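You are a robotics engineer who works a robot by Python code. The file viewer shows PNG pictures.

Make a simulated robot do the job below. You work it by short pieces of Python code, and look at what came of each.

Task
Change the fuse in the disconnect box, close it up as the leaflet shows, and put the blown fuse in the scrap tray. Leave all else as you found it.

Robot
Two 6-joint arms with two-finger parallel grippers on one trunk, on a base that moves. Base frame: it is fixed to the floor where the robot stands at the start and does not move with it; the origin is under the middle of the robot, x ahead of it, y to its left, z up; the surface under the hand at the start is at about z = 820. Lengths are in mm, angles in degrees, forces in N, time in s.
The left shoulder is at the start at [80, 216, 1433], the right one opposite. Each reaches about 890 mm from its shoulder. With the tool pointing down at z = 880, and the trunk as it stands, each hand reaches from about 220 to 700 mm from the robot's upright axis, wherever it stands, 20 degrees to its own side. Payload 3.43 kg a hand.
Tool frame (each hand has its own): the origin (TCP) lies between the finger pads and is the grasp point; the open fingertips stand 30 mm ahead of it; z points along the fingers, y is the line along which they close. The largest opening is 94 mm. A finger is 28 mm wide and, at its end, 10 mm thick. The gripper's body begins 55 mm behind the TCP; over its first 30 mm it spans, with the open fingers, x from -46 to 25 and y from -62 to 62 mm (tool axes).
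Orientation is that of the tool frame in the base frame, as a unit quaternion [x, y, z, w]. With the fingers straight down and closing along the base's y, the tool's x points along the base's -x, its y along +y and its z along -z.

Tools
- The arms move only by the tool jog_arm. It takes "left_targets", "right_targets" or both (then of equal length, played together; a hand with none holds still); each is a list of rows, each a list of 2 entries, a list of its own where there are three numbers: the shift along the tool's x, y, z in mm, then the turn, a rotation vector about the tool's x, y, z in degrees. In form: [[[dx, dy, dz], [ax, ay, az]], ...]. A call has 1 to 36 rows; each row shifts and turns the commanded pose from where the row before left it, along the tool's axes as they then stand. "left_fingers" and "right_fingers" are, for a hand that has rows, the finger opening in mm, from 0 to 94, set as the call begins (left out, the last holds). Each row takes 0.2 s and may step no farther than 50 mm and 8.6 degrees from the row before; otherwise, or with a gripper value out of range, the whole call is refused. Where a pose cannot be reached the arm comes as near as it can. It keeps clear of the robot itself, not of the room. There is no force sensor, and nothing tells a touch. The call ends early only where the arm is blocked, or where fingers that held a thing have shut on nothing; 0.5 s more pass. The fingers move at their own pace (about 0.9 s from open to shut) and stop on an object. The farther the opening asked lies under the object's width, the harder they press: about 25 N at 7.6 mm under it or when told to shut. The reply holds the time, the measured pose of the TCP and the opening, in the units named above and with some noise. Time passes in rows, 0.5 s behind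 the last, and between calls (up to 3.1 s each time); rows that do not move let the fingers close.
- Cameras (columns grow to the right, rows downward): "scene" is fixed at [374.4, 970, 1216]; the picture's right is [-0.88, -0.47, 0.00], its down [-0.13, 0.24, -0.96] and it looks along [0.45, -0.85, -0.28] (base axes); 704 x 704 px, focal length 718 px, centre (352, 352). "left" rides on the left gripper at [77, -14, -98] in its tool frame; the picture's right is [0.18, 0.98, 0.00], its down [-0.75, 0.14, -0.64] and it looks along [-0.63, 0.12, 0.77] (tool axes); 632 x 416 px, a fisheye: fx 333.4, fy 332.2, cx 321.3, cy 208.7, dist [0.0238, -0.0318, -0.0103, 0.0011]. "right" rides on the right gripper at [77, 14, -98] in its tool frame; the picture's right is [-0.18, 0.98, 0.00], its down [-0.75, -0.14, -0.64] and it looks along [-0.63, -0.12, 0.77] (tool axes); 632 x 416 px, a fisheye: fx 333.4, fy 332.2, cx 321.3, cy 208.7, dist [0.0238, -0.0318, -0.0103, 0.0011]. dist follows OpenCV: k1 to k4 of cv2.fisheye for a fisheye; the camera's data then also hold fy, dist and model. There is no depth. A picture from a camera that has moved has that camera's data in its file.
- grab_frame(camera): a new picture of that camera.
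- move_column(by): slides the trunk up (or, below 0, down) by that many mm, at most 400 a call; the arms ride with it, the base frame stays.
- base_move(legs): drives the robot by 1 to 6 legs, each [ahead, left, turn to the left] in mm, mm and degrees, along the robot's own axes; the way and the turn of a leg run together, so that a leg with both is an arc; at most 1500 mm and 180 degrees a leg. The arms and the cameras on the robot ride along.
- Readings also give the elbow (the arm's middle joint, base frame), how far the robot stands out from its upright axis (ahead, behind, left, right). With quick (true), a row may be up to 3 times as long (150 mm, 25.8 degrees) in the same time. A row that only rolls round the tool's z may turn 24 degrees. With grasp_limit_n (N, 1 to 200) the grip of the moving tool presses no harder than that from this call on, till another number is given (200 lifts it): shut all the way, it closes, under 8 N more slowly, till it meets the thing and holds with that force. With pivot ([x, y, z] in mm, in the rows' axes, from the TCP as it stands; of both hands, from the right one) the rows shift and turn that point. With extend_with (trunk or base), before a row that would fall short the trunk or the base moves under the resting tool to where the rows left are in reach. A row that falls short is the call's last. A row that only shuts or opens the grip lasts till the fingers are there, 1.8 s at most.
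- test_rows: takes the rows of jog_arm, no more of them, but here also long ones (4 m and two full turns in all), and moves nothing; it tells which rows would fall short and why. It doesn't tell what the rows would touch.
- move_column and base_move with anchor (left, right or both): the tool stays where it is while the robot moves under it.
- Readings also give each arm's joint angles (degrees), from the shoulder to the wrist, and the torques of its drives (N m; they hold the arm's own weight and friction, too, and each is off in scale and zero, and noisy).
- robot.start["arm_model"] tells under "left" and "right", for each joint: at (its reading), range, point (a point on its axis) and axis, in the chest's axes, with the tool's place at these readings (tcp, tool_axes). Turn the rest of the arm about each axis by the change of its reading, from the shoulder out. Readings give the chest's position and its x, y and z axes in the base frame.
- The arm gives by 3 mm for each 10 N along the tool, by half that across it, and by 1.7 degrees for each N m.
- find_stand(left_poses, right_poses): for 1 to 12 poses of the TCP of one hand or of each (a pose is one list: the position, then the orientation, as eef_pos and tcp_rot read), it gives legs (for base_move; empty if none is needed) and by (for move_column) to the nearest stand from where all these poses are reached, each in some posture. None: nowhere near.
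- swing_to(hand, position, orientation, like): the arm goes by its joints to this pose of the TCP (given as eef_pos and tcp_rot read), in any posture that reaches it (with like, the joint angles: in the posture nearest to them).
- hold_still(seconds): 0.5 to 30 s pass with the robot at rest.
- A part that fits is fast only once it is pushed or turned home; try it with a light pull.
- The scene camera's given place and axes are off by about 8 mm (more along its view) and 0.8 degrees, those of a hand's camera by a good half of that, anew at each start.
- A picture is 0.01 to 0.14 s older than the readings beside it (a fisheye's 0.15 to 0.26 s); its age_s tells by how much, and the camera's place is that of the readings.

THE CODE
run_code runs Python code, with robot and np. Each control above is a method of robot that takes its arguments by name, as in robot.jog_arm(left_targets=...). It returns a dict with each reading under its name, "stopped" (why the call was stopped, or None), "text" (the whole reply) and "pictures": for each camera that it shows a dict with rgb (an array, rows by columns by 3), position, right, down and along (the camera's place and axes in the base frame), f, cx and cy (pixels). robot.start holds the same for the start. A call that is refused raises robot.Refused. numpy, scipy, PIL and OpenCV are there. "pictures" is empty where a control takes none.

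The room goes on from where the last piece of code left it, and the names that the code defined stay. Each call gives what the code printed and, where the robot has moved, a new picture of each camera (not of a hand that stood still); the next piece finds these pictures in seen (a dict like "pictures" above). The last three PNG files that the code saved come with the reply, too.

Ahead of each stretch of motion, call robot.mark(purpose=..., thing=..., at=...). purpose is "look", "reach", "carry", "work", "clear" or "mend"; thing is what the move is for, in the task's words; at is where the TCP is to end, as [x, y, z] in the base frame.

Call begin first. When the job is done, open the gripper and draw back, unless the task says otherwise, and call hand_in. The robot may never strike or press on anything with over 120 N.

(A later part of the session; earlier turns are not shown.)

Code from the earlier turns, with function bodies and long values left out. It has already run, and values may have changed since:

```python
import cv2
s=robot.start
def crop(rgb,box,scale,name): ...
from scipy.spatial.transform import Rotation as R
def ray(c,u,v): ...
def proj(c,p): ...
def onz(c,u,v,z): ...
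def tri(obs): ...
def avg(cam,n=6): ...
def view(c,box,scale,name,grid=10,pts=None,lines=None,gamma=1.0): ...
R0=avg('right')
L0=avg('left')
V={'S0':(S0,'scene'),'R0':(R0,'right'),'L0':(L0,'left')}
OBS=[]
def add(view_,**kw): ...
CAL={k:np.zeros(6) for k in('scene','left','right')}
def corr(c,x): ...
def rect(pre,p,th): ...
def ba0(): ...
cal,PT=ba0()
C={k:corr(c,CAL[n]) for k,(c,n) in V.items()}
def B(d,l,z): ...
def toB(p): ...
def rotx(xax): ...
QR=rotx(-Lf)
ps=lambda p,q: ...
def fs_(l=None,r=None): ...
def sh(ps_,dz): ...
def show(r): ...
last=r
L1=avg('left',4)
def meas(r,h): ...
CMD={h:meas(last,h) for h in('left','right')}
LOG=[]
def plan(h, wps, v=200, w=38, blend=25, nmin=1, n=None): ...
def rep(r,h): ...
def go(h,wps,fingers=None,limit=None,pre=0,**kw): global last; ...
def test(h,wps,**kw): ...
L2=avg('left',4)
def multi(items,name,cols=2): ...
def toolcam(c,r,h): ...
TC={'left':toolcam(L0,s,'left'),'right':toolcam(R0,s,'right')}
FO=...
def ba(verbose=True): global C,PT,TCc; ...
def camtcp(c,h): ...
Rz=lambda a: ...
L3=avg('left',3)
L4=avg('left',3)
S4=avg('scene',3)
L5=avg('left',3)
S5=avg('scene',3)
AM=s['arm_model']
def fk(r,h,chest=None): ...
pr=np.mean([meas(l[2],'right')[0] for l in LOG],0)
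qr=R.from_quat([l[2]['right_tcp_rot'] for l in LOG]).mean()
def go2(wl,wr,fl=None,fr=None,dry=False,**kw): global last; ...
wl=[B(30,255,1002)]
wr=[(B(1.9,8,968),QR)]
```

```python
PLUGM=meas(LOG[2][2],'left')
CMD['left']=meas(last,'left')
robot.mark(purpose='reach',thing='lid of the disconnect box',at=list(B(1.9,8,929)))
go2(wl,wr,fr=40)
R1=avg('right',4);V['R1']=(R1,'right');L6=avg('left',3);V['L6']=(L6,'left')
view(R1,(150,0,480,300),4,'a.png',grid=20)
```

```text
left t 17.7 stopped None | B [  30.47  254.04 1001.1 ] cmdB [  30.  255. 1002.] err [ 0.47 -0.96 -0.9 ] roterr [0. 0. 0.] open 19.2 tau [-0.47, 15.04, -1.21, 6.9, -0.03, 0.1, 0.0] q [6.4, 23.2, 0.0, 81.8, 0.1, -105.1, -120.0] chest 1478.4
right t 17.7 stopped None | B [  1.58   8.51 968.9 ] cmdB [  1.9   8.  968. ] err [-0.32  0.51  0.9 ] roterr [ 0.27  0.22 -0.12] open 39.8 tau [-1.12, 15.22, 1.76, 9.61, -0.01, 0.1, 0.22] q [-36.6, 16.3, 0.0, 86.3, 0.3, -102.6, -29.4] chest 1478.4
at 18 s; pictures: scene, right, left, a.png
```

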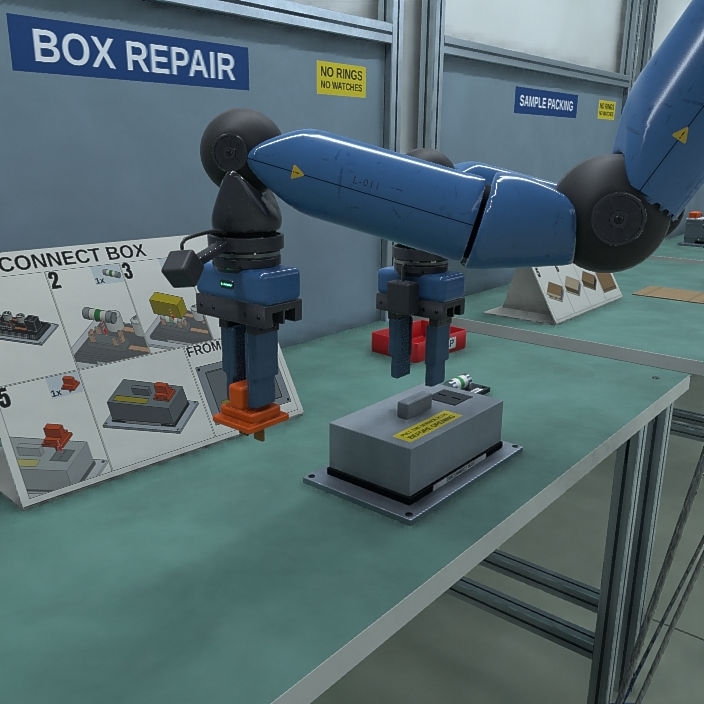

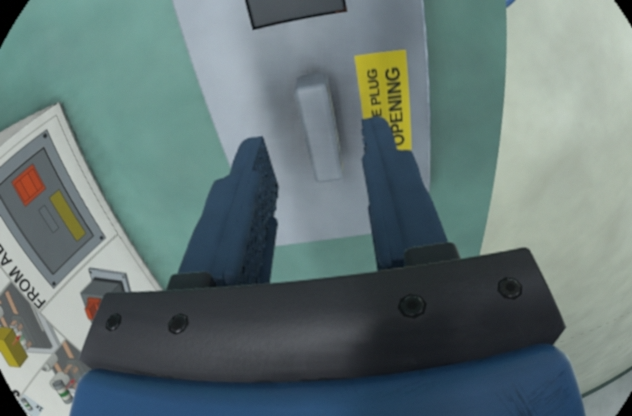

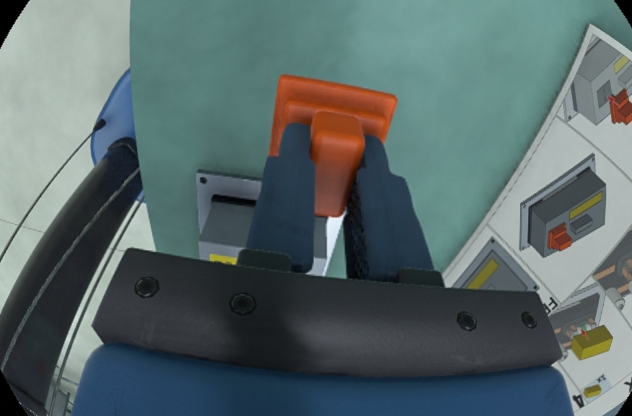

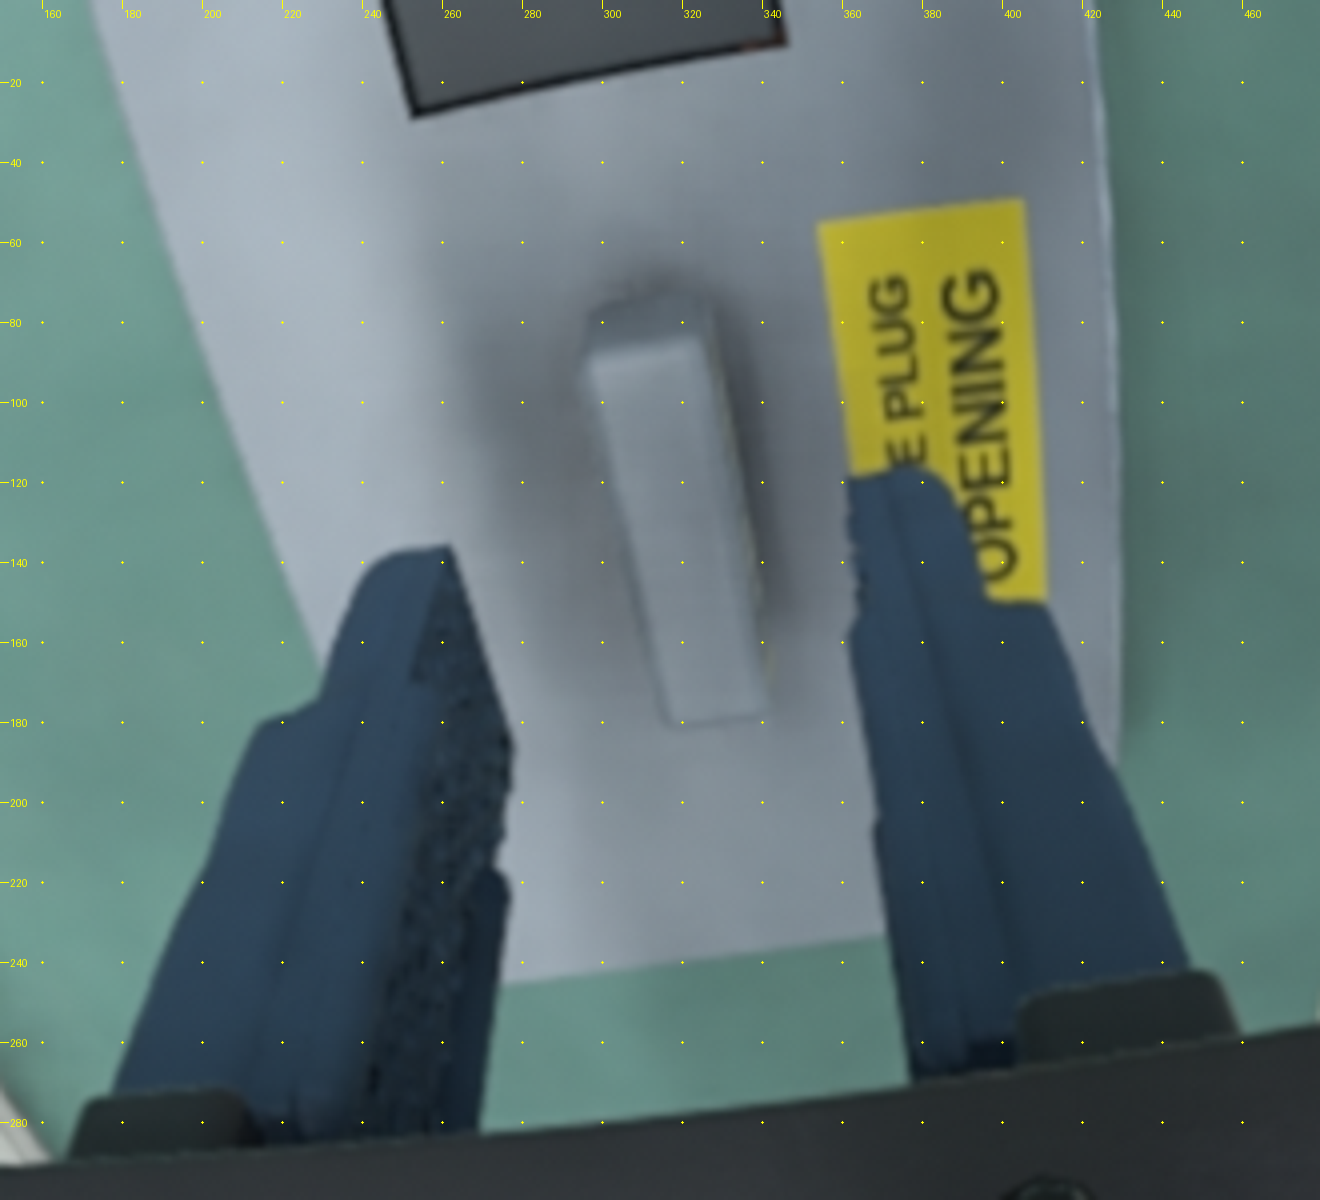

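```python
def withpose(c,h,p,q,wt=.75):
    p2,q2=camtcp(c,h);p=wt*p+(1-wt)*p2;q=R.from_quat([q.as_quat(),q2.as_quat()]).mean([wt,1-wt])
    d=dict(c);t=TC[h];d['position']=p+q.apply(t['position'])
    for k in('right','down','along'):d[k]=q.apply(t[k])
    return d
V['L0']=(withpose(L0,'left',*meas(s,'left')),'left');V['R0']=(withpose(R0,'right',*meas(s,'right')),'right')
V['L1']=(withpose(L1,'left',np.array([654.3,505.5,1022.6]),R.from_quat([-.104,.995,0,0])),'left')
for k,c,i,h in(('L2',L2,0,'left'),('L3',L3,1,'left'),('L4',L4,2,'left'),('L5',L5,3,'left'),('L6',L6,4,'left'),('R1',R1,4,'right')):
    V[k]=(withpose(c,h,*meas(LOG[i][2],h)),h)
def snap(name,h,n=3):
    c=avg(h,n)
    if h!='scene':c=withpose(c,h,*meas(last,h))
    V[name]=(c,h);C[name]=corr(c,CAL[h]);return C[name]
def ycorner(c,u,v):
    im=c['rgb'].astype(np.float32);g_=(im[...,0]+im[...,1])/2-im[...,2]
    p=np.array([[[u,v]]],np.float32);cv2.cornerSubPix(g_,p,(6,6),(1,1),(3,50,.001));return tuple(map(float,p[0,0]))
add('R1',yFR=(353.5,55),yNR=(405.5,48.7))
add('L3',yNR=ycorner(L3,235,25),yFR=ycorner(L3,295,32));add('L5',yNR=ycorner(L5,256,11),yFR=ycorner(L5,302,17),lNR=(228,133.5),lFR=(396,160.3))
print(OBS[-6:],ycorner(R1,353,55),ycorner(R1,405,49),ycorner(L2,260,16),ycorner(L2,307,22))
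FO+=[('right',39.8,1,-1,262,135.3),('right',39.8,-1,-1,278,185.5),('right',39.8,1,1,361.3,118.8)]
ba()
print('lid handle',[toB(onz(C['R1'],*q,914)) for q in[(295,88),(326,83),(341.5,178),(316,182)]])
print('hole',[toB(onz(C['R1'],*q,895)) for q in[(252,29.5),(346.7,11)]],[toB(onz(C['L5'],*q,895)) for q in[(294,53),(370,68)]])
```

```text
[('L3', 'yNR', 234.67239379882812, 24.50625991821289), ('L3', 'yFR', 293.97955322265625, 31.333778381347656), ('L5', 'yNR', 255.86880493164062, 10.433960914611816), ('L5', 'yFR', 300.50762939453125, 16.441558837890625), ('L5', 'lNR', 228, 133.5), ('L5', 'lFR', 396, 160.3)] (354.06134033203125, 55.576602935791016) (405.0543518066406, 49.47359085083008) (260.1549072265625, 15.93906307220459) (306.24810791015625, 22.37958335876465)
cost 34.84460419554401 th -12.28092039340808 box [  1.83  -0.15 827.29] [ 72.28 122.1  894.47  59.47 104.51] holder [ 109.98 -270.84  826.47] [ 33.56  49.61 -11.91] flange [  1.12 -68.19 897.47] [27.43 27.95] fw [13.7  29.94  1.  ]
{'scene': array([-4.67,  2.31,  4.06, -0.08,  0.71, -0.25]), 'left': array([-3.23,  0.52,  3.  , -0.14, -0.07,  0.09]), 'right': array([ 2.51,  1.21,  5.8 , -0.02, -0.05, -0.31])}
{'R0': array([ 0.13, -0.15, -0.11,  0.03,  0.  ,  0.03]), 'L0': array([ 0.1 ,  0.16, -0.09, -0.04,  0.  , -0.03]), 'L1': array([ 0.16, -0.44, -0.7 ,  0.05, -0.02,  0.05]), 'L2': array([ 0.4 , -0.46, -0.3 ,  0.02,  0.13, -0.01]), 'L3': array([ 0.26,  0.74,  0.27, -0.03,  0.01,  0.01]), 'R1': array([-0.7 ,  0.23,  0.35, -0.03, -0.04, -0.01]), 'L5': array([-0.91,  0.12,  0.57, -0.01, -0.05, -0.01])}
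[(('S0', 'lNR'), array([ 0.26, -0.84])), (('L2', 'sNR'), array([1.62, 0.44]))]
lid handle [array([  8.73, -14.18, 914.  ]), array([ -5.79, -13.89, 914.  ]), array([ -4.62,  40.58, 914.  ]), array([  9.53,  40.69, 914.  ])]
hole [array([ 25.37, -43.58, 895.  ]), array([-21.41, -43.4 , 895.  ])] [array([-21.51, -42.95, 895.  ]), array([ 25.09, -43.57, 895.  ])]
at 18 s; pictures: none, as the robot has not moved
```

```python
def sync(h): CMD[h]=meas(last,h)
sync('right')
robot.mark(purpose='reach',thing='lid of the disconnect box',at=list(B(1.9,7,927.5)))
go('right',[(B(1.9,7,927.3),Rz(-.2)*QR)],v=90)
snap('R2','right')
go('right',None,fingers=0)
snap('R3','right');snap('S6','scene');LIDM=meas(last,'right')
multi([(C['R3'],(200,40,440,300),3,{'grid':20}),(C['S6'],(370,340,470,440),7)],'a.png')
```

```text
right t 18.8 stopped None | B [  2.19   8.02 925.5 ] cmdB [  1.9   7.  927.3] err [ 0.29  1.02 -1.8 ] roterr [-0.32  0.03  0.01] open 39.8 tau [-1.91, 14.56, 1.95, 9.6, -0.08, 0.15, 0.24] q [-36.6, 15.9, 0.0, 79.3, -0.2, -95.4, -29.4] chest 1478.4
right t 19.6 stopped None | B [  1.62   8.31 925.3 ] cmdB [  1.9   7.  927.3] err [-0.28  1.31 -2.  ] roterr [-0.32  0.03  0.01] open 15.6 tau [-1.21, 15.19, 1.7, 9.18, -0.52, 0.38, 0.22] q [-36.6, 16.0, 0.0, 79.2, -0.1, -95.3, -29.5] chest 1478.3
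at 20 s; pictures: scene, right, a.png
```

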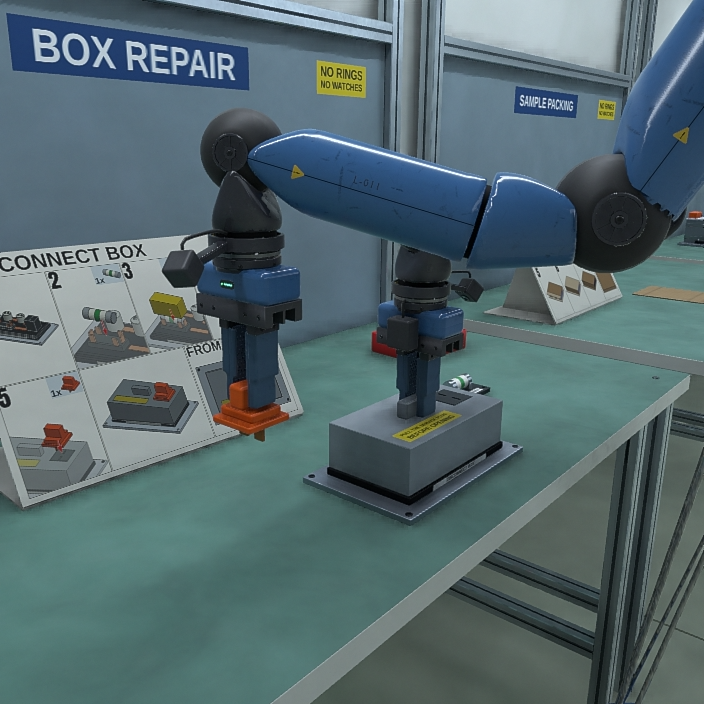

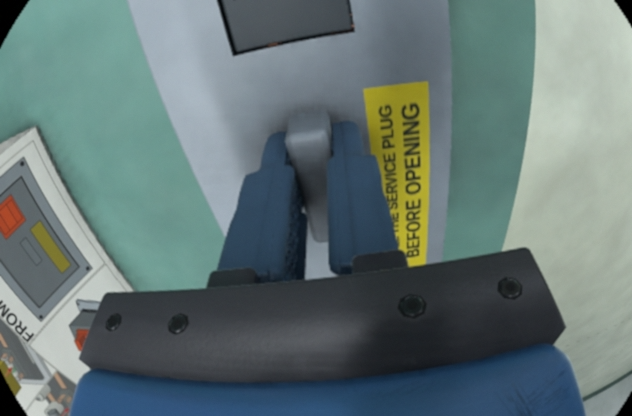

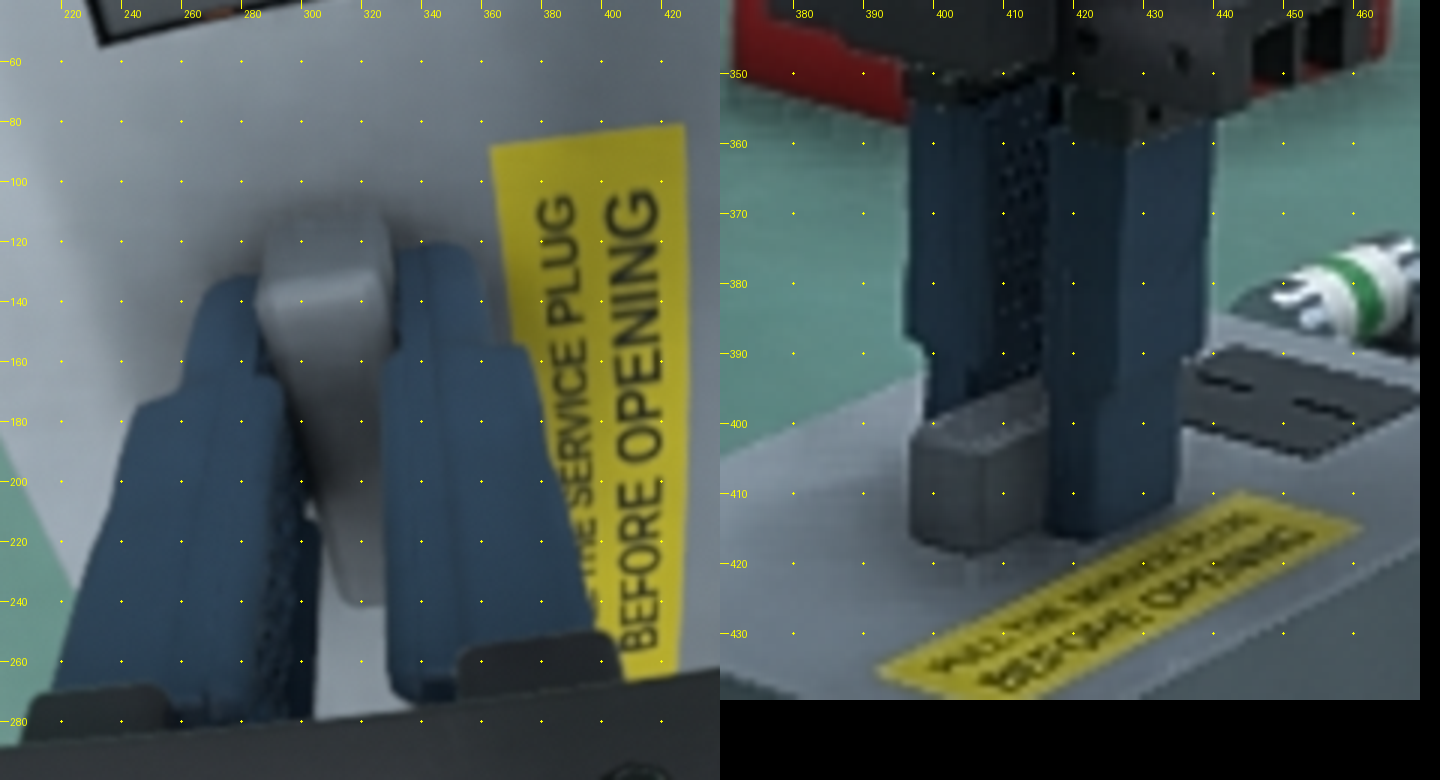

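```python
CMD['right']=(B(1.9,7.7,925.8),R.from_rotvec(np.radians([-.3,0,0]))*CMD['right'][1]);LIDC=CMD['right']
wp=[B(1.7,8,1001)];test('right',wp,v=55)
robot.mark(purpose='work',thing='lid of the disconnect box',at=list(wp[0]))
go('right',wp,v=55)
snap('R4','right');snap('S7','scene');snap('L7','left')
view(C['S7'],(295,305,535,535),5,'a.png',gamma=.7)
```

```text
9 every row is in reach
right t 21.8 stopped None | B [   2.16    7.71 1001.3 ] cmdB [   1.7    8.  1001. ] err [ 0.46 -0.29  0.3 ] roterr [-0.02  0.03  0.01] open 15.5 tau [-2.09, 16.69, 2.42, 9.59, -0.07, 0.11, 0.26] q [-36.7, 17.1, 0.0, 91.3, -0.2, -108.5, -29.4] chest 1478.3
at 22 s; pictures: scene, right, a.png
```

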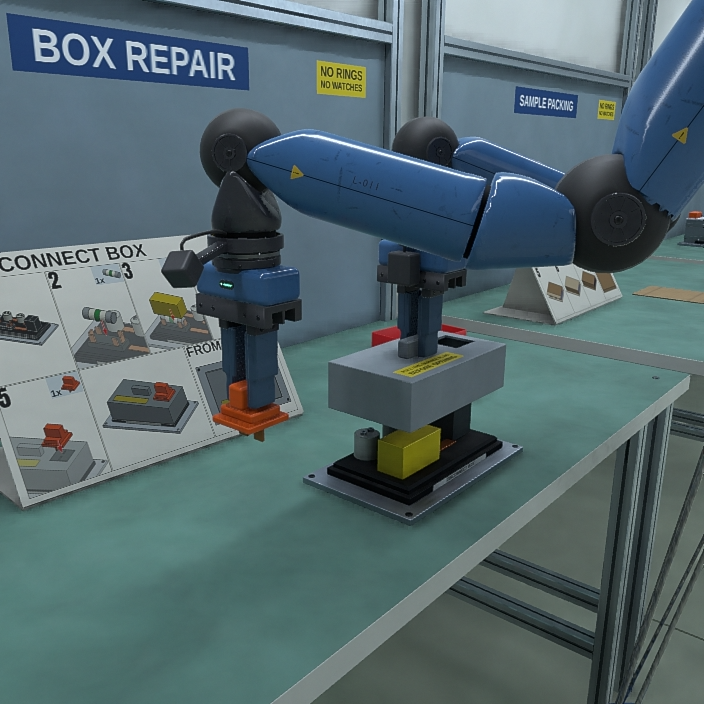

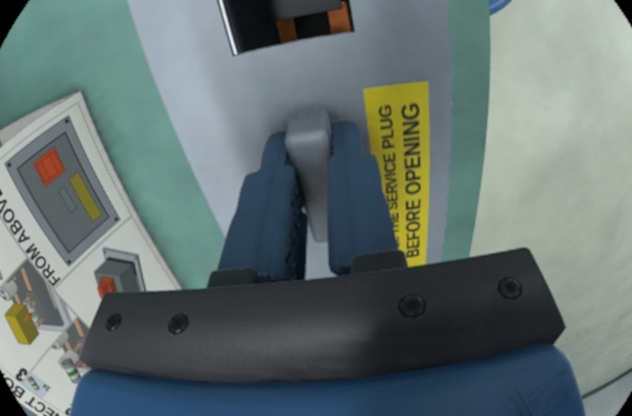

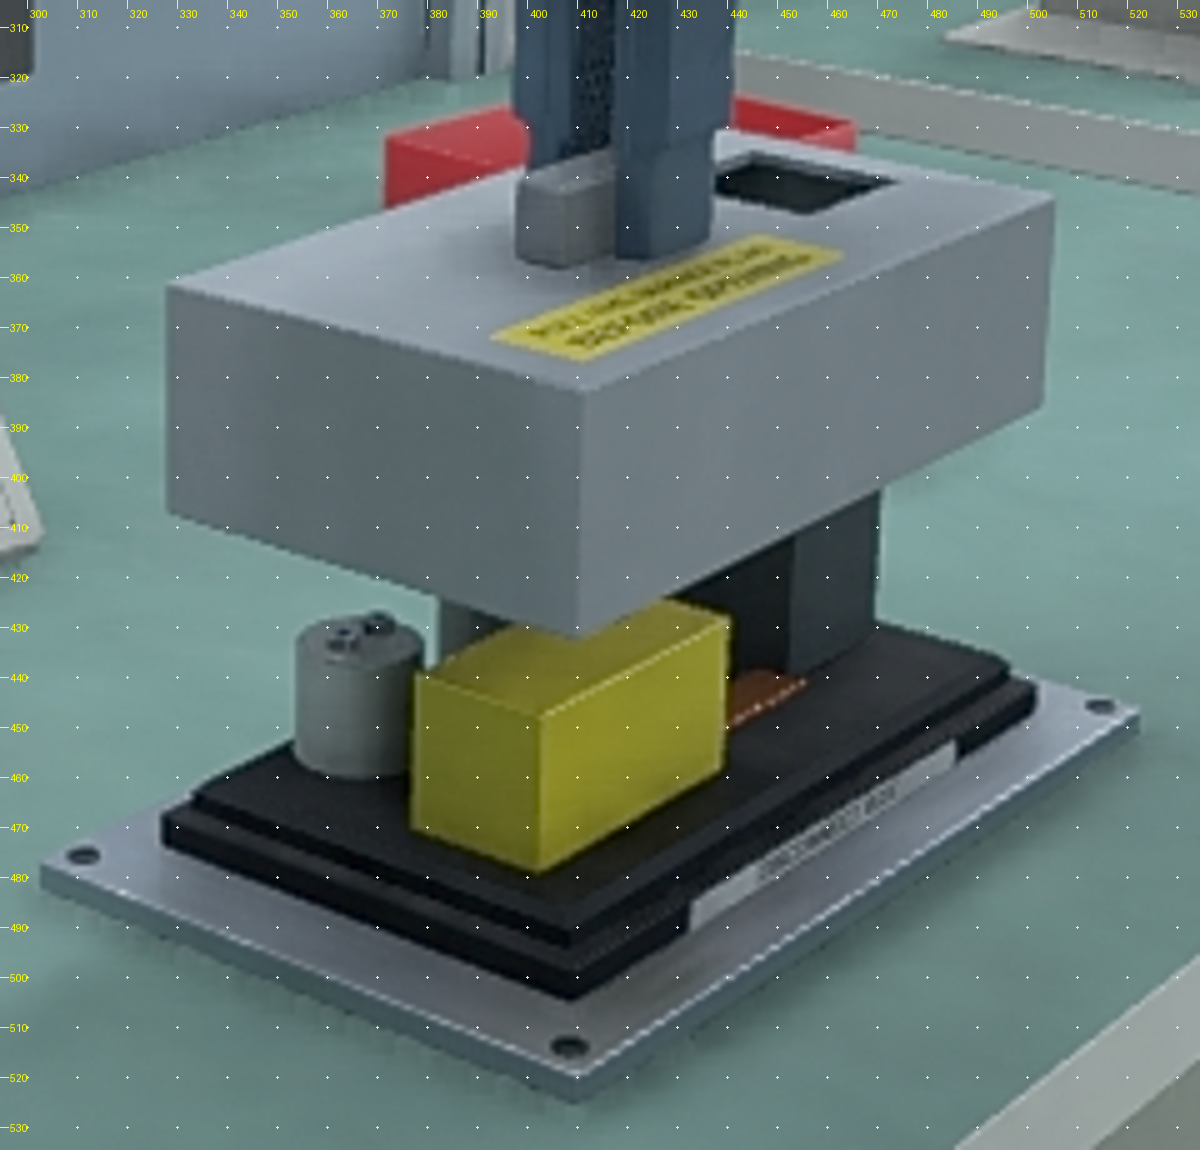

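```python
def zat(c,u,v,p):
    o,d=ray(c,u,v);t=((np.array(p)[:2]-o[:2])@d[:2])/(d[:2]@d[:2]);return (o+t*d)[2]
c=C['S7']
print('lid',zat(c,410.5,382.7,PT['lNL']),zat(c,410,432.5,PT['lNL']),zat(c,410,448.5,PT['lNL']),zat(c,409,496,PT['lNL']))
p=onz(c,409.5,519.2,826.5);print(toB(p),zat(c,409.5,525.6,p))
for z in(840,842,844):
    p=onz(c,402,479.5,z);print(z,[toB(onz(c,*q,z)) for q in[(402,479.5),(376.8,470),(439.5,458)]],zat(c,402.5,447.5,p), toB(onz(c,409,489.5,z)))
print(ycorner(C['R3'],363,88),ycorner(C['R4'],363,88),ycorner(C['R3'],428,81),ycorner(C['R4'],428,81))
wp=[B(0,-200,1001),B(-15,-285,960),B(-15,-285,915)];t=test('right',wp)
```

```text
lid 970.4607202464035 913.4612975838174 894.658178646592 837.2860182429209
[-76.8  130.53 826.5 ] 818.8046607528274
840 [array([-30.54,  80.47, 840.  ]), array([  7.33,  79.29, 840.  ]), array([-31.15,   1.42, 840.  ])] 880.2458089334887 [-51.34  95.94 840.  ]
842 [array([-32.88,  83.83, 842.  ]), array([  4.78,  82.66, 842.  ]), array([-33.49,   5.2 , 842.  ])] 882.0298201402893 [-53.57  99.22 842.  ]
844 [array([-35.23,  87.19, 844.  ]), array([  2.24,  86.02, 844.  ]), array([-35.84,   8.99, 844.  ])] 883.81383134709 [-55.81 102.49 844.  ]
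(363.05877685546875, 88.65959167480469) (362.94384765625, 88.68000030517578) (427.3880615234375, 81.0246810913086) (427.3385925292969, 80.97318267822266)
10 every row is in reach
at 22 s; pictures: scene
```

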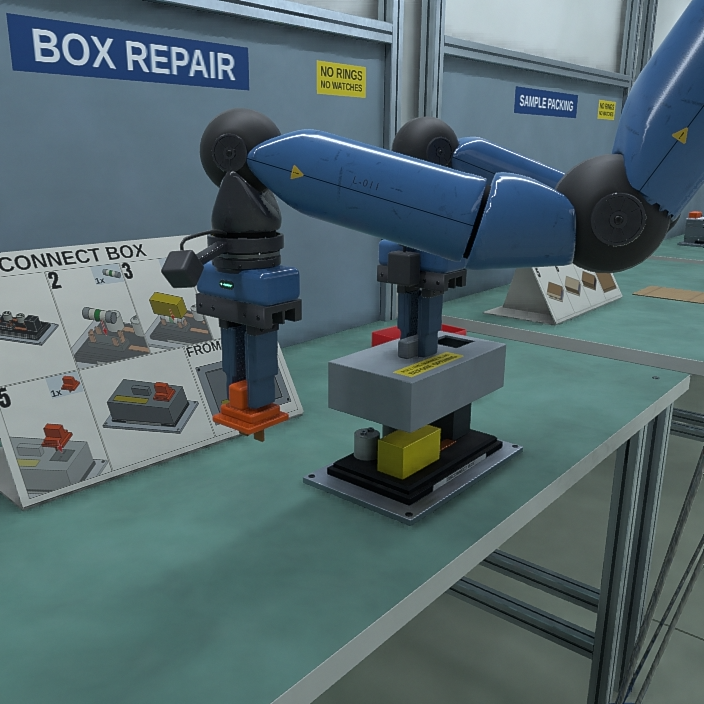

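```python
def gos(h,segs,fingers=None,limit=None,dry=False):
    # segs: list of (waypoints, kwargs) played in one call
    global last
    c0=CMD[h];rows=[]
    for wps,kw in segs:
        rw,end=plan(h,wps,**kw);rows+=rw;CMD[h]=end
    a={h+'_targets':rows};CMD[h]=c0
    t=robot.test_rows(**a)['text']
    if dry or 'every row is in reach' not in t:
        print(len(rows),t);return None
    if fingers is not None:a[h+'_fingers']=fingers
    if limit is not None:a['grasp_limit_n']=limit
    r=robot.jog_arm(**a);CMD[h]=end;last=r;LOG.append((h,dict(CMD),{k:v for k,v in r.items() if k!='pictures'}));rep(r,h)
    if r['stopped']: print(r['text'])
    return r
robot.mark(purpose='carry',thing='lid of the disconnect box',at=list(B(-15,-285,907.5)))
gos('right',[([B(0,-215,1001),B(-15,-285,960),B(-15,-285,916)],dict(v=190,blend=35)),([B(-15,-285,907)],dict(v=25))])
snap('R5','right');snap('S8','scene')
print(ycorner(C['R5'],363,88),ycorner(C['R5'],428,81))
view(C['S8'],(295,325,595,535),4.5,'a.png',gamma=.7)
```

```text
right t 24.8 stopped None | B [ -13.06 -285.73  908.7 ] cmdB [ -15. -285.  907.] err [ 1.94 -0.73  1.7 ] roterr [-0.02  0.03  0.01] open 15.5 tau [-1.83, 3.99, 1.69, 8.37, -0.07, 0.37, 0.15] q [-2.3, -19.5, 0.0, 114.3, -0.2, -94.8, -63.7] chest 1478.4
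(363.0374450683594, 88.5789794921875) (427.3776550292969, 81.08193969726562)
at 25 s; pictures: scene, right, a.png
```

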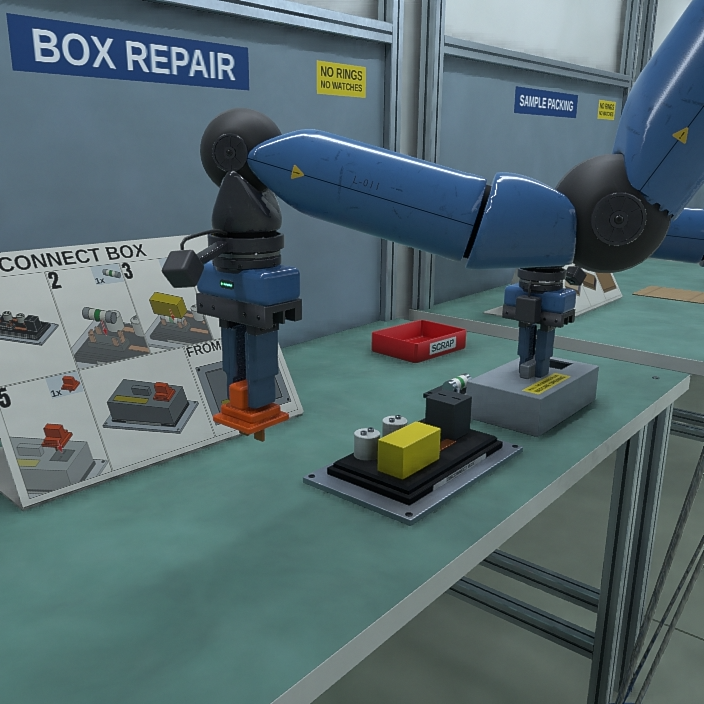

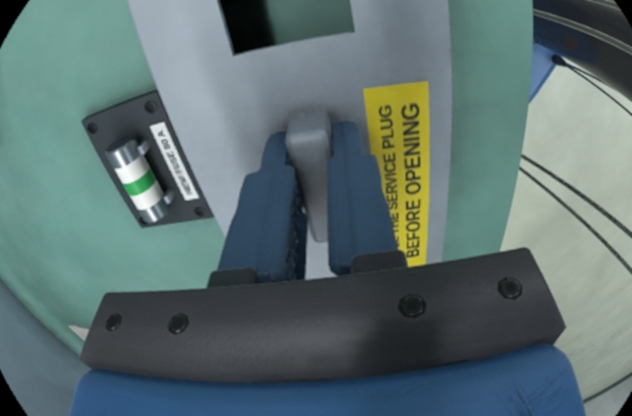

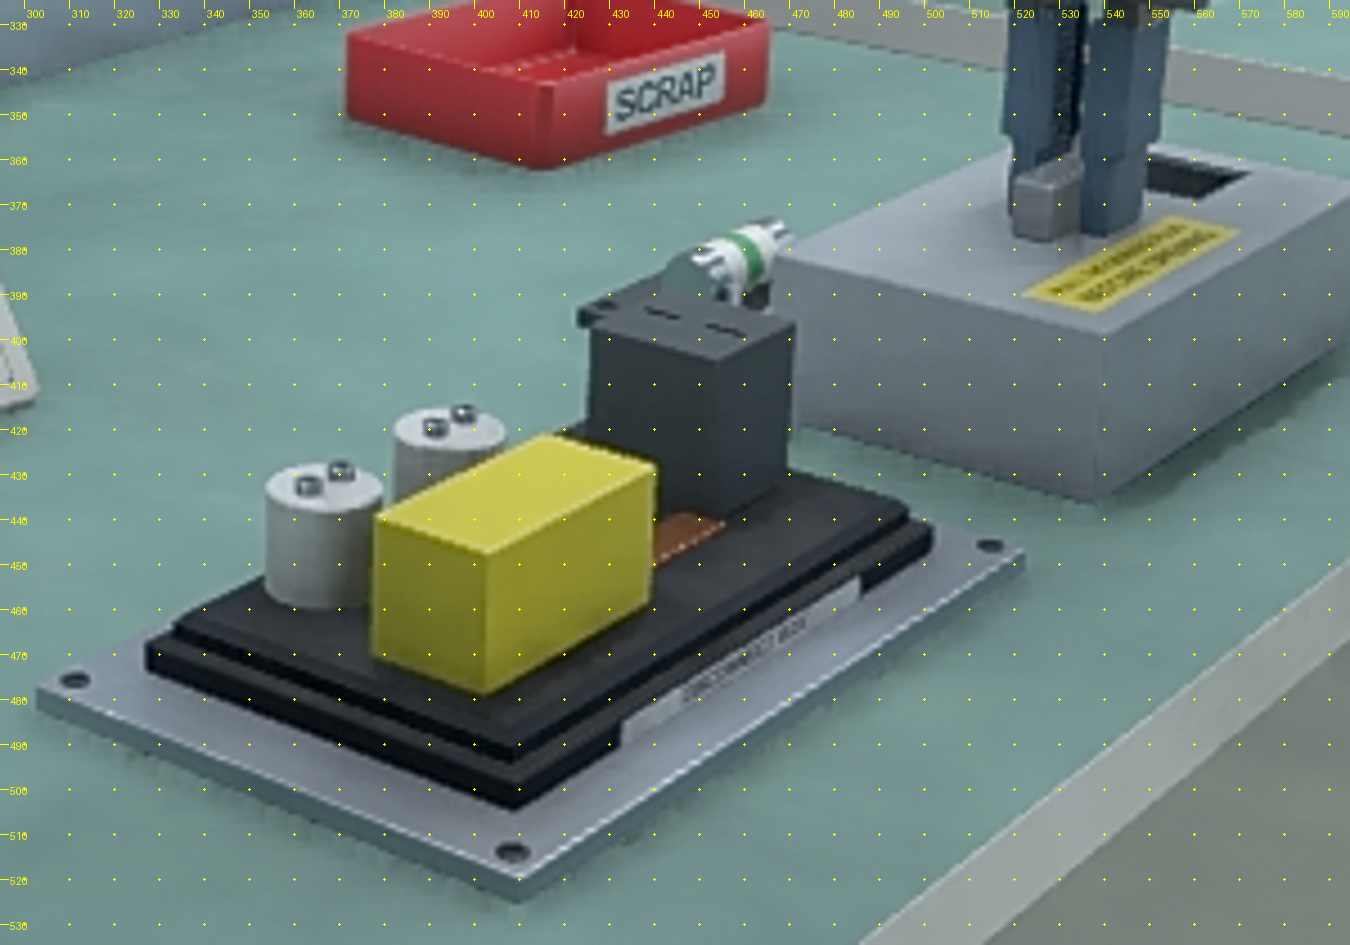

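```python
LIDPARK=meas(last,'right');LIDPARKC=CMD['right']
robot.mark(purpose='clear',thing='lid of the disconnect box',at=list(B(-15,-285,950)))
go('right',None,fingers=50)
snap('R6','right');print(ycorner(C['R6'],363,88),ycorner(C['R6'],428,81))
robot.mark(purpose='reach',thing='yellow fuse cap',at=list(B(-14.5,44.5,895)))
QW=Rz(-.2)*QR
gos('right',[([B(-15,-285,955),(B(-14.5,44.5,950),QW)],dict(v=190,blend=22))])
snap('R7','right')
view(C['R7'],(170,0,470,270),4.5,'a.png',grid=20,gamma=.8)
```

```text
right t 25.8 stopped None | B [ -12.92 -285.91  908.7 ] cmdB [ -15. -285.  907.] err [ 2.08 -0.91  1.7 ] roterr [ 0.12 -0.14 -0.08] open 49.5 tau [-1.39, 1.99, 2.13, 8.48, 0.02, -0.01, 0.04] q [-2.2, -19.7, 0.0, 114.4, -0.2, -94.6, -63.8] chest 1478.4
(363.0, 88.0) (428.0, 81.0)
right t 28.8 stopped None | B [-13.62  44.24 951.  ] cmdB [-14.5  44.5 950. ] err [ 0.88 -0.26  1.  ] roterr [-0.18 -0.14 -0.08] open 49.5 tau [-1.69, 16.75, 2.03, 9.54, -0.09, 0.2, 0.14] q [-40.5, 20.2, 0.0, 77.4, -0.2, -97.6, -25.5] chest 1478.4
at 29 s; pictures: scene, right, a.png
```

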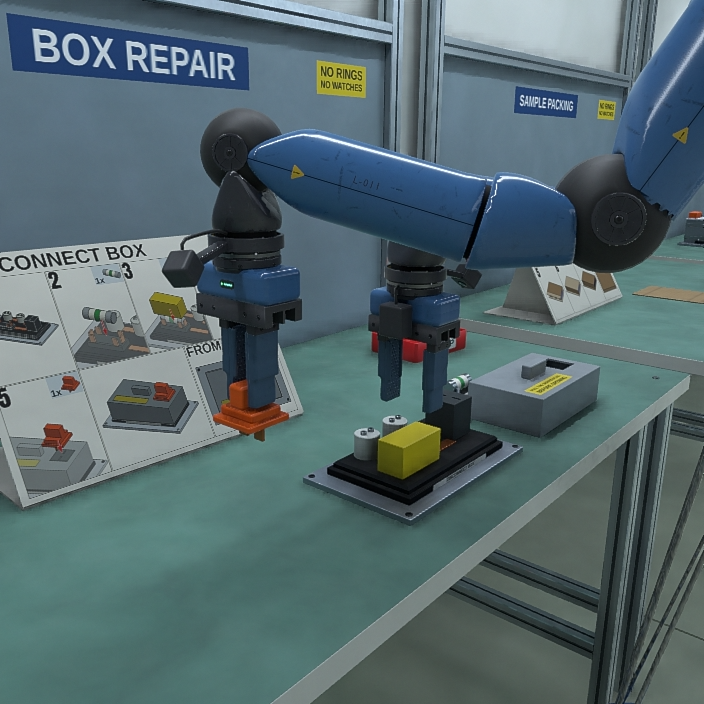

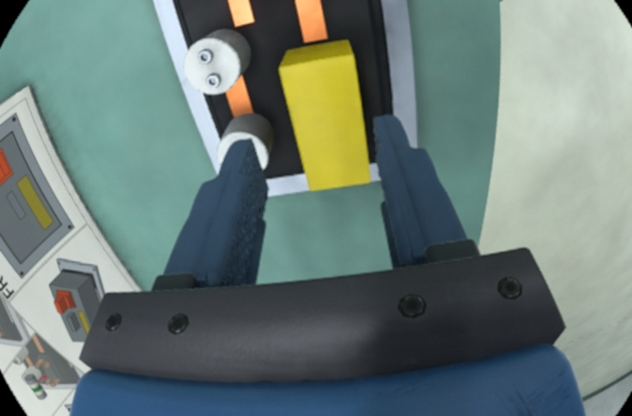

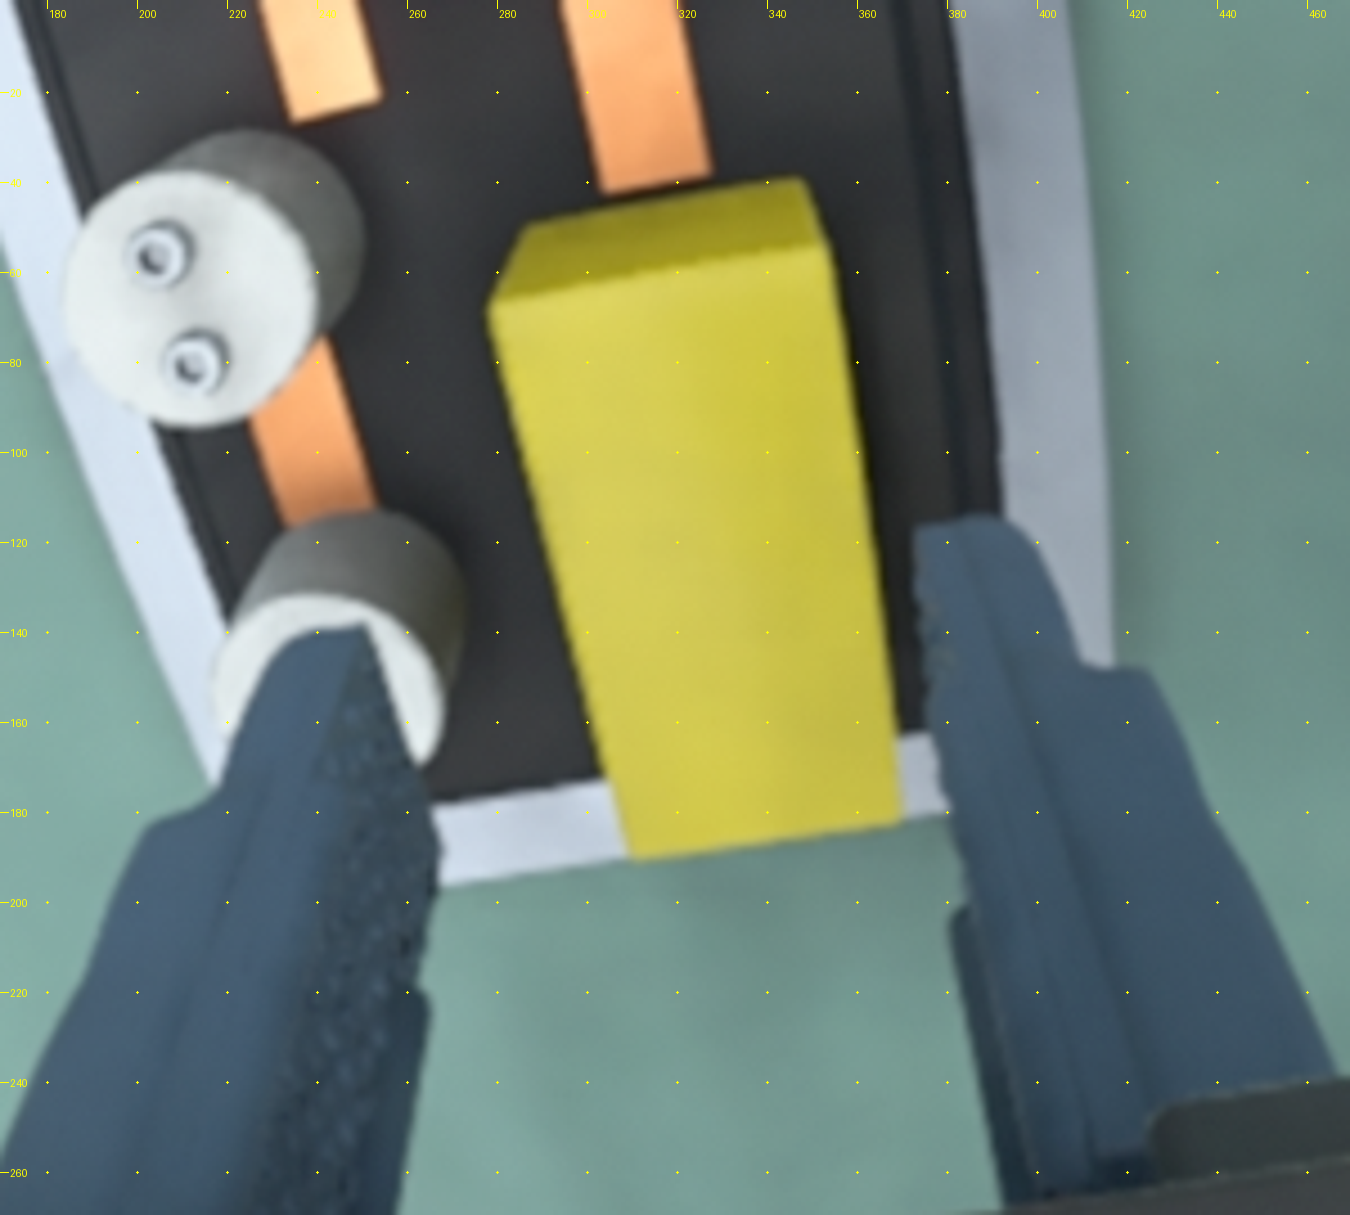

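```python
c=C['R7'];sc=C['S8']
for n,a,b in(('NL',(402.5,447.5),(370.5,182)),('FL',(377.3,439.3),(309,190.8)),('NR',(440.7,427.7),(354,53)),('FR',(416,420.5),(277.3,66.5))):
    p,e=tri([(sc,*a),(c,*b)]);print(n,toB(p),e,toB(onz(c,*b,882)))
print('bottom',[toB(onz(c,*q,842)) for q in[(286,49.5),(348.3,38.5)]])
print('caps',[toB(onz(c,*q,842)) for q in[(273.5,137),(250.5,50)]],[toB(onz(c,*q,874)) for q in[(268,155),(240,131.5),(240,62),(216,94)]])
print('term',toB(tri([(sc,391.3,419),(c,212,80.5)])[0]),toB(tri([(sc,397.5,415.7),(c,204,56.5)])[0]))
multi([(C['R5'],(200,20,480,280),2.5,{'grid':20}),(C['R6'],(200,20,480,280),2.5,{'grid':20})],'a.png')
```

```text
NL [-36.17  89.19 884.72] [0.13089101664692088, 0.13089101664698904] [-36.39  91.08 882.  ]
FL [  0.62  88.8  884.7 ] [0.34222874484314686, 0.34222874484333005] [  1.44  91.   882.  ]
NR [-37.11  11.55 885.16] [0.07790888783821907, 0.07790888783865121] [-37.19  12.37 882.  ]
FR [ -0.05  11.16 885.08] [0.5760635803195999, 0.5760635803195276] [  1.05  12.2  882.  ]
bottom [array([  0.84,  12.33, 842.  ]), array([-37.04,  12.46, 842.  ])]
caps [array([ 23.52,  70.05, 842.  ]), array([ 22.12,   7.56, 842.  ])] [array([ 21.63,  65.88, 874.  ]), array([ 33.5 ,  47.04, 874.  ]), array([ 21.16,   7.03, 874.  ]), array([ 39.78,  21.3 , 874.  ])]
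term [ 37.29  11.89 877.87] [ 37.42  -2.08 878.11]
at 29 s; pictures: a.png
```

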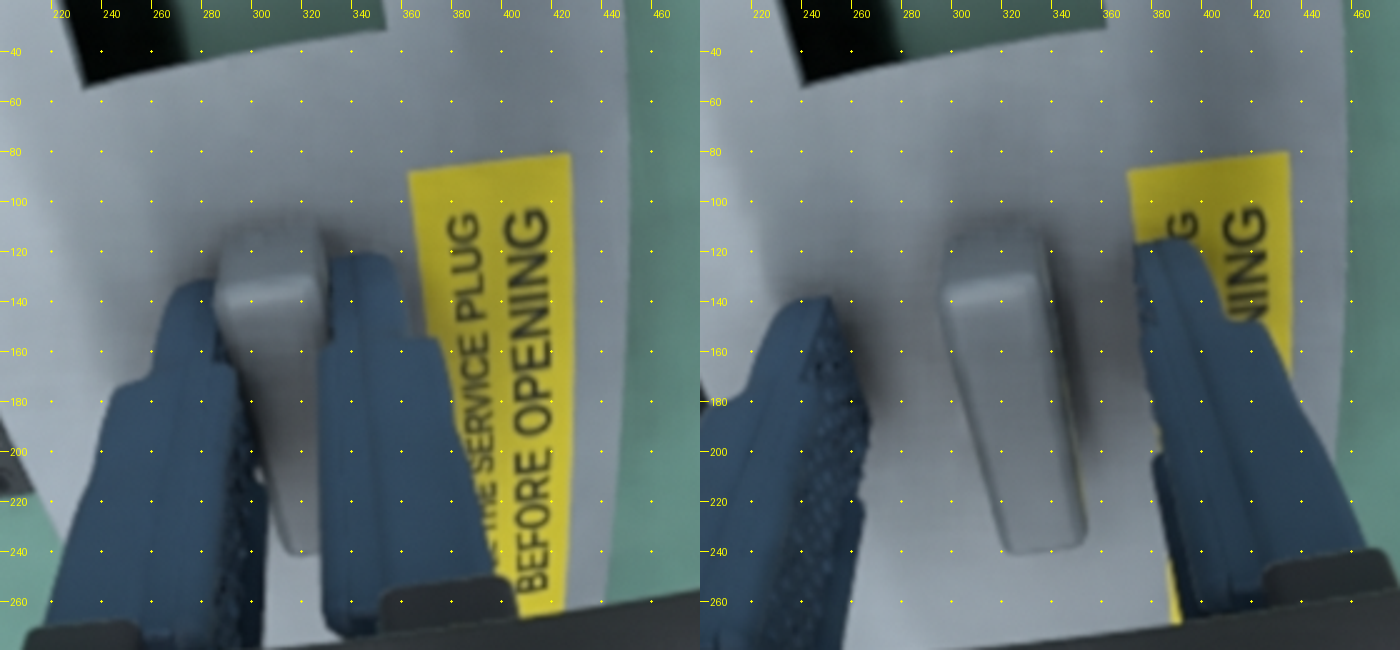

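```python
CMD['right']=(B(-13.9,44.4,950.4),R.from_rotvec(np.radians([-.1,-.05,-.05]))*QW)
QC=Rz(-.35)*QR
robot.mark(purpose='reach',thing='yellow fuse cap',at=list(B(-18.1,50.3,893)))
gos('right',[([(B(-18.1,50.3,922),QC),B(-18.1,50.3,893)],dict(v=80,blend=8))],fingers=46)
snap('R8','right');snap('S9','scene')
multi([(C['R8'],(190,40,450,300),3,{'grid':20}),(C['S9'],(340,380,450,490),7)],'a.png')
```

```text
right t 30.2 stopped None | B [-17.6   50.05 893.  ] cmdB [-18.1  50.3 893. ] err [ 0.5  -0.25  0.  ] roterr [ 0.22 -0.27  0.07] open 45.6 tau [-1.53, 17.0, 1.62, 9.1, -0.11, 0.02, 0.09] q [-41.2, 21.3, 0.0, 65.4, 0.0, -86.4, -24.7] chest 1478.4
at 30 s; pictures: scene, right, a.png
```

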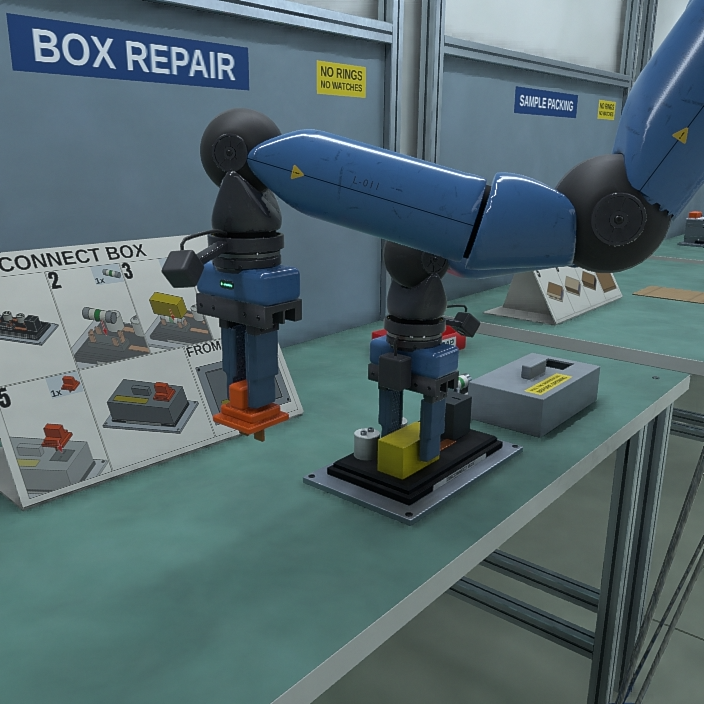

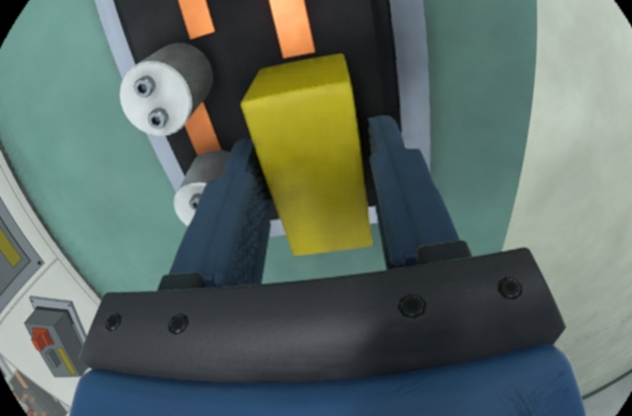

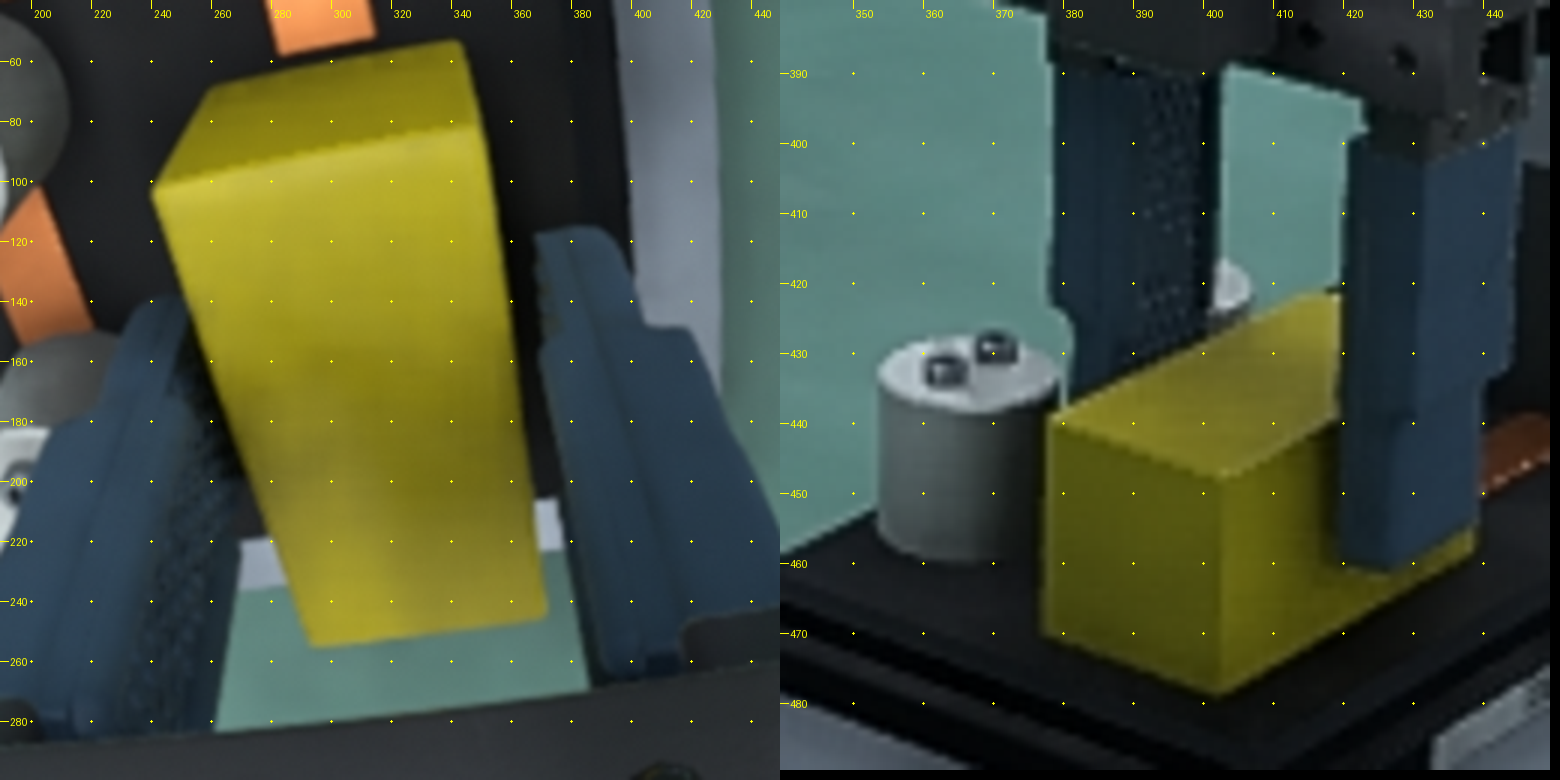

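```python
print([onz(TCc['right'],*q,8) for q in[(239.5,102.5),(350.5,80.5),(372.5,245),(293,255.7)]])
go('right',None,fingers=0)
snap('R9','right');CAPM=meas(last,'right');CAPC=CMD['right']
robot.mark(purpose='work',thing='yellow fuse cap',at=list(B(-18.1,50.3,955)))
gos('right',[([B(-18.1,50.3,955)],dict(v=55))])
snap('R10','right');snap('S10','scene');snap('L8','left')
multi([(C['R9'],(200,30,420,280),3,{'grid':20}),(C['R10'],(200,30,420,280),3,{'grid':20})],'a.png')
view(C['S10'],(340,360,480,500),8,'b.png',gamma=.7)
```

```text
[array([ 37.55, -18.55,   8.  ]), array([37.96, 18.27,  8.  ]), array([-37.2 ,  18.35,   8.  ]), array([-37.79, -18.17,   8.  ])]
right t 31.3 stopped None | B [-19.31  48.97 893.8 ] cmdB [-18.1  50.3 893. ] err [-1.21 -1.33  0.8 ] roterr [ 0.22 -0.27  0.07] open 36.4 tau [-1.94, 16.17, 1.88, 7.77, 0.05, -0.04, 0.19] q [-41.3, 21.2, 0.0, 65.7, -0.1, -86.5, -24.7] chest 1478.4
right t 33.4 stopped None | B [-18.8   50.92 954.4 ] cmdB [-18.1  50.3 955. ] err [-0.7   0.62 -0.6 ] roterr [ 0.14 -0.18  0.07] open 36.4 tau [-2.12, 16.93, 1.7, 9.0, -0.11, 0.07, 0.21] q [-41.3, 20.6, 0.0, 77.5, 0.0, -97.9, -24.7] chest 1478.3
at 33 s; pictures: scene, right, a.png, b.png
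```

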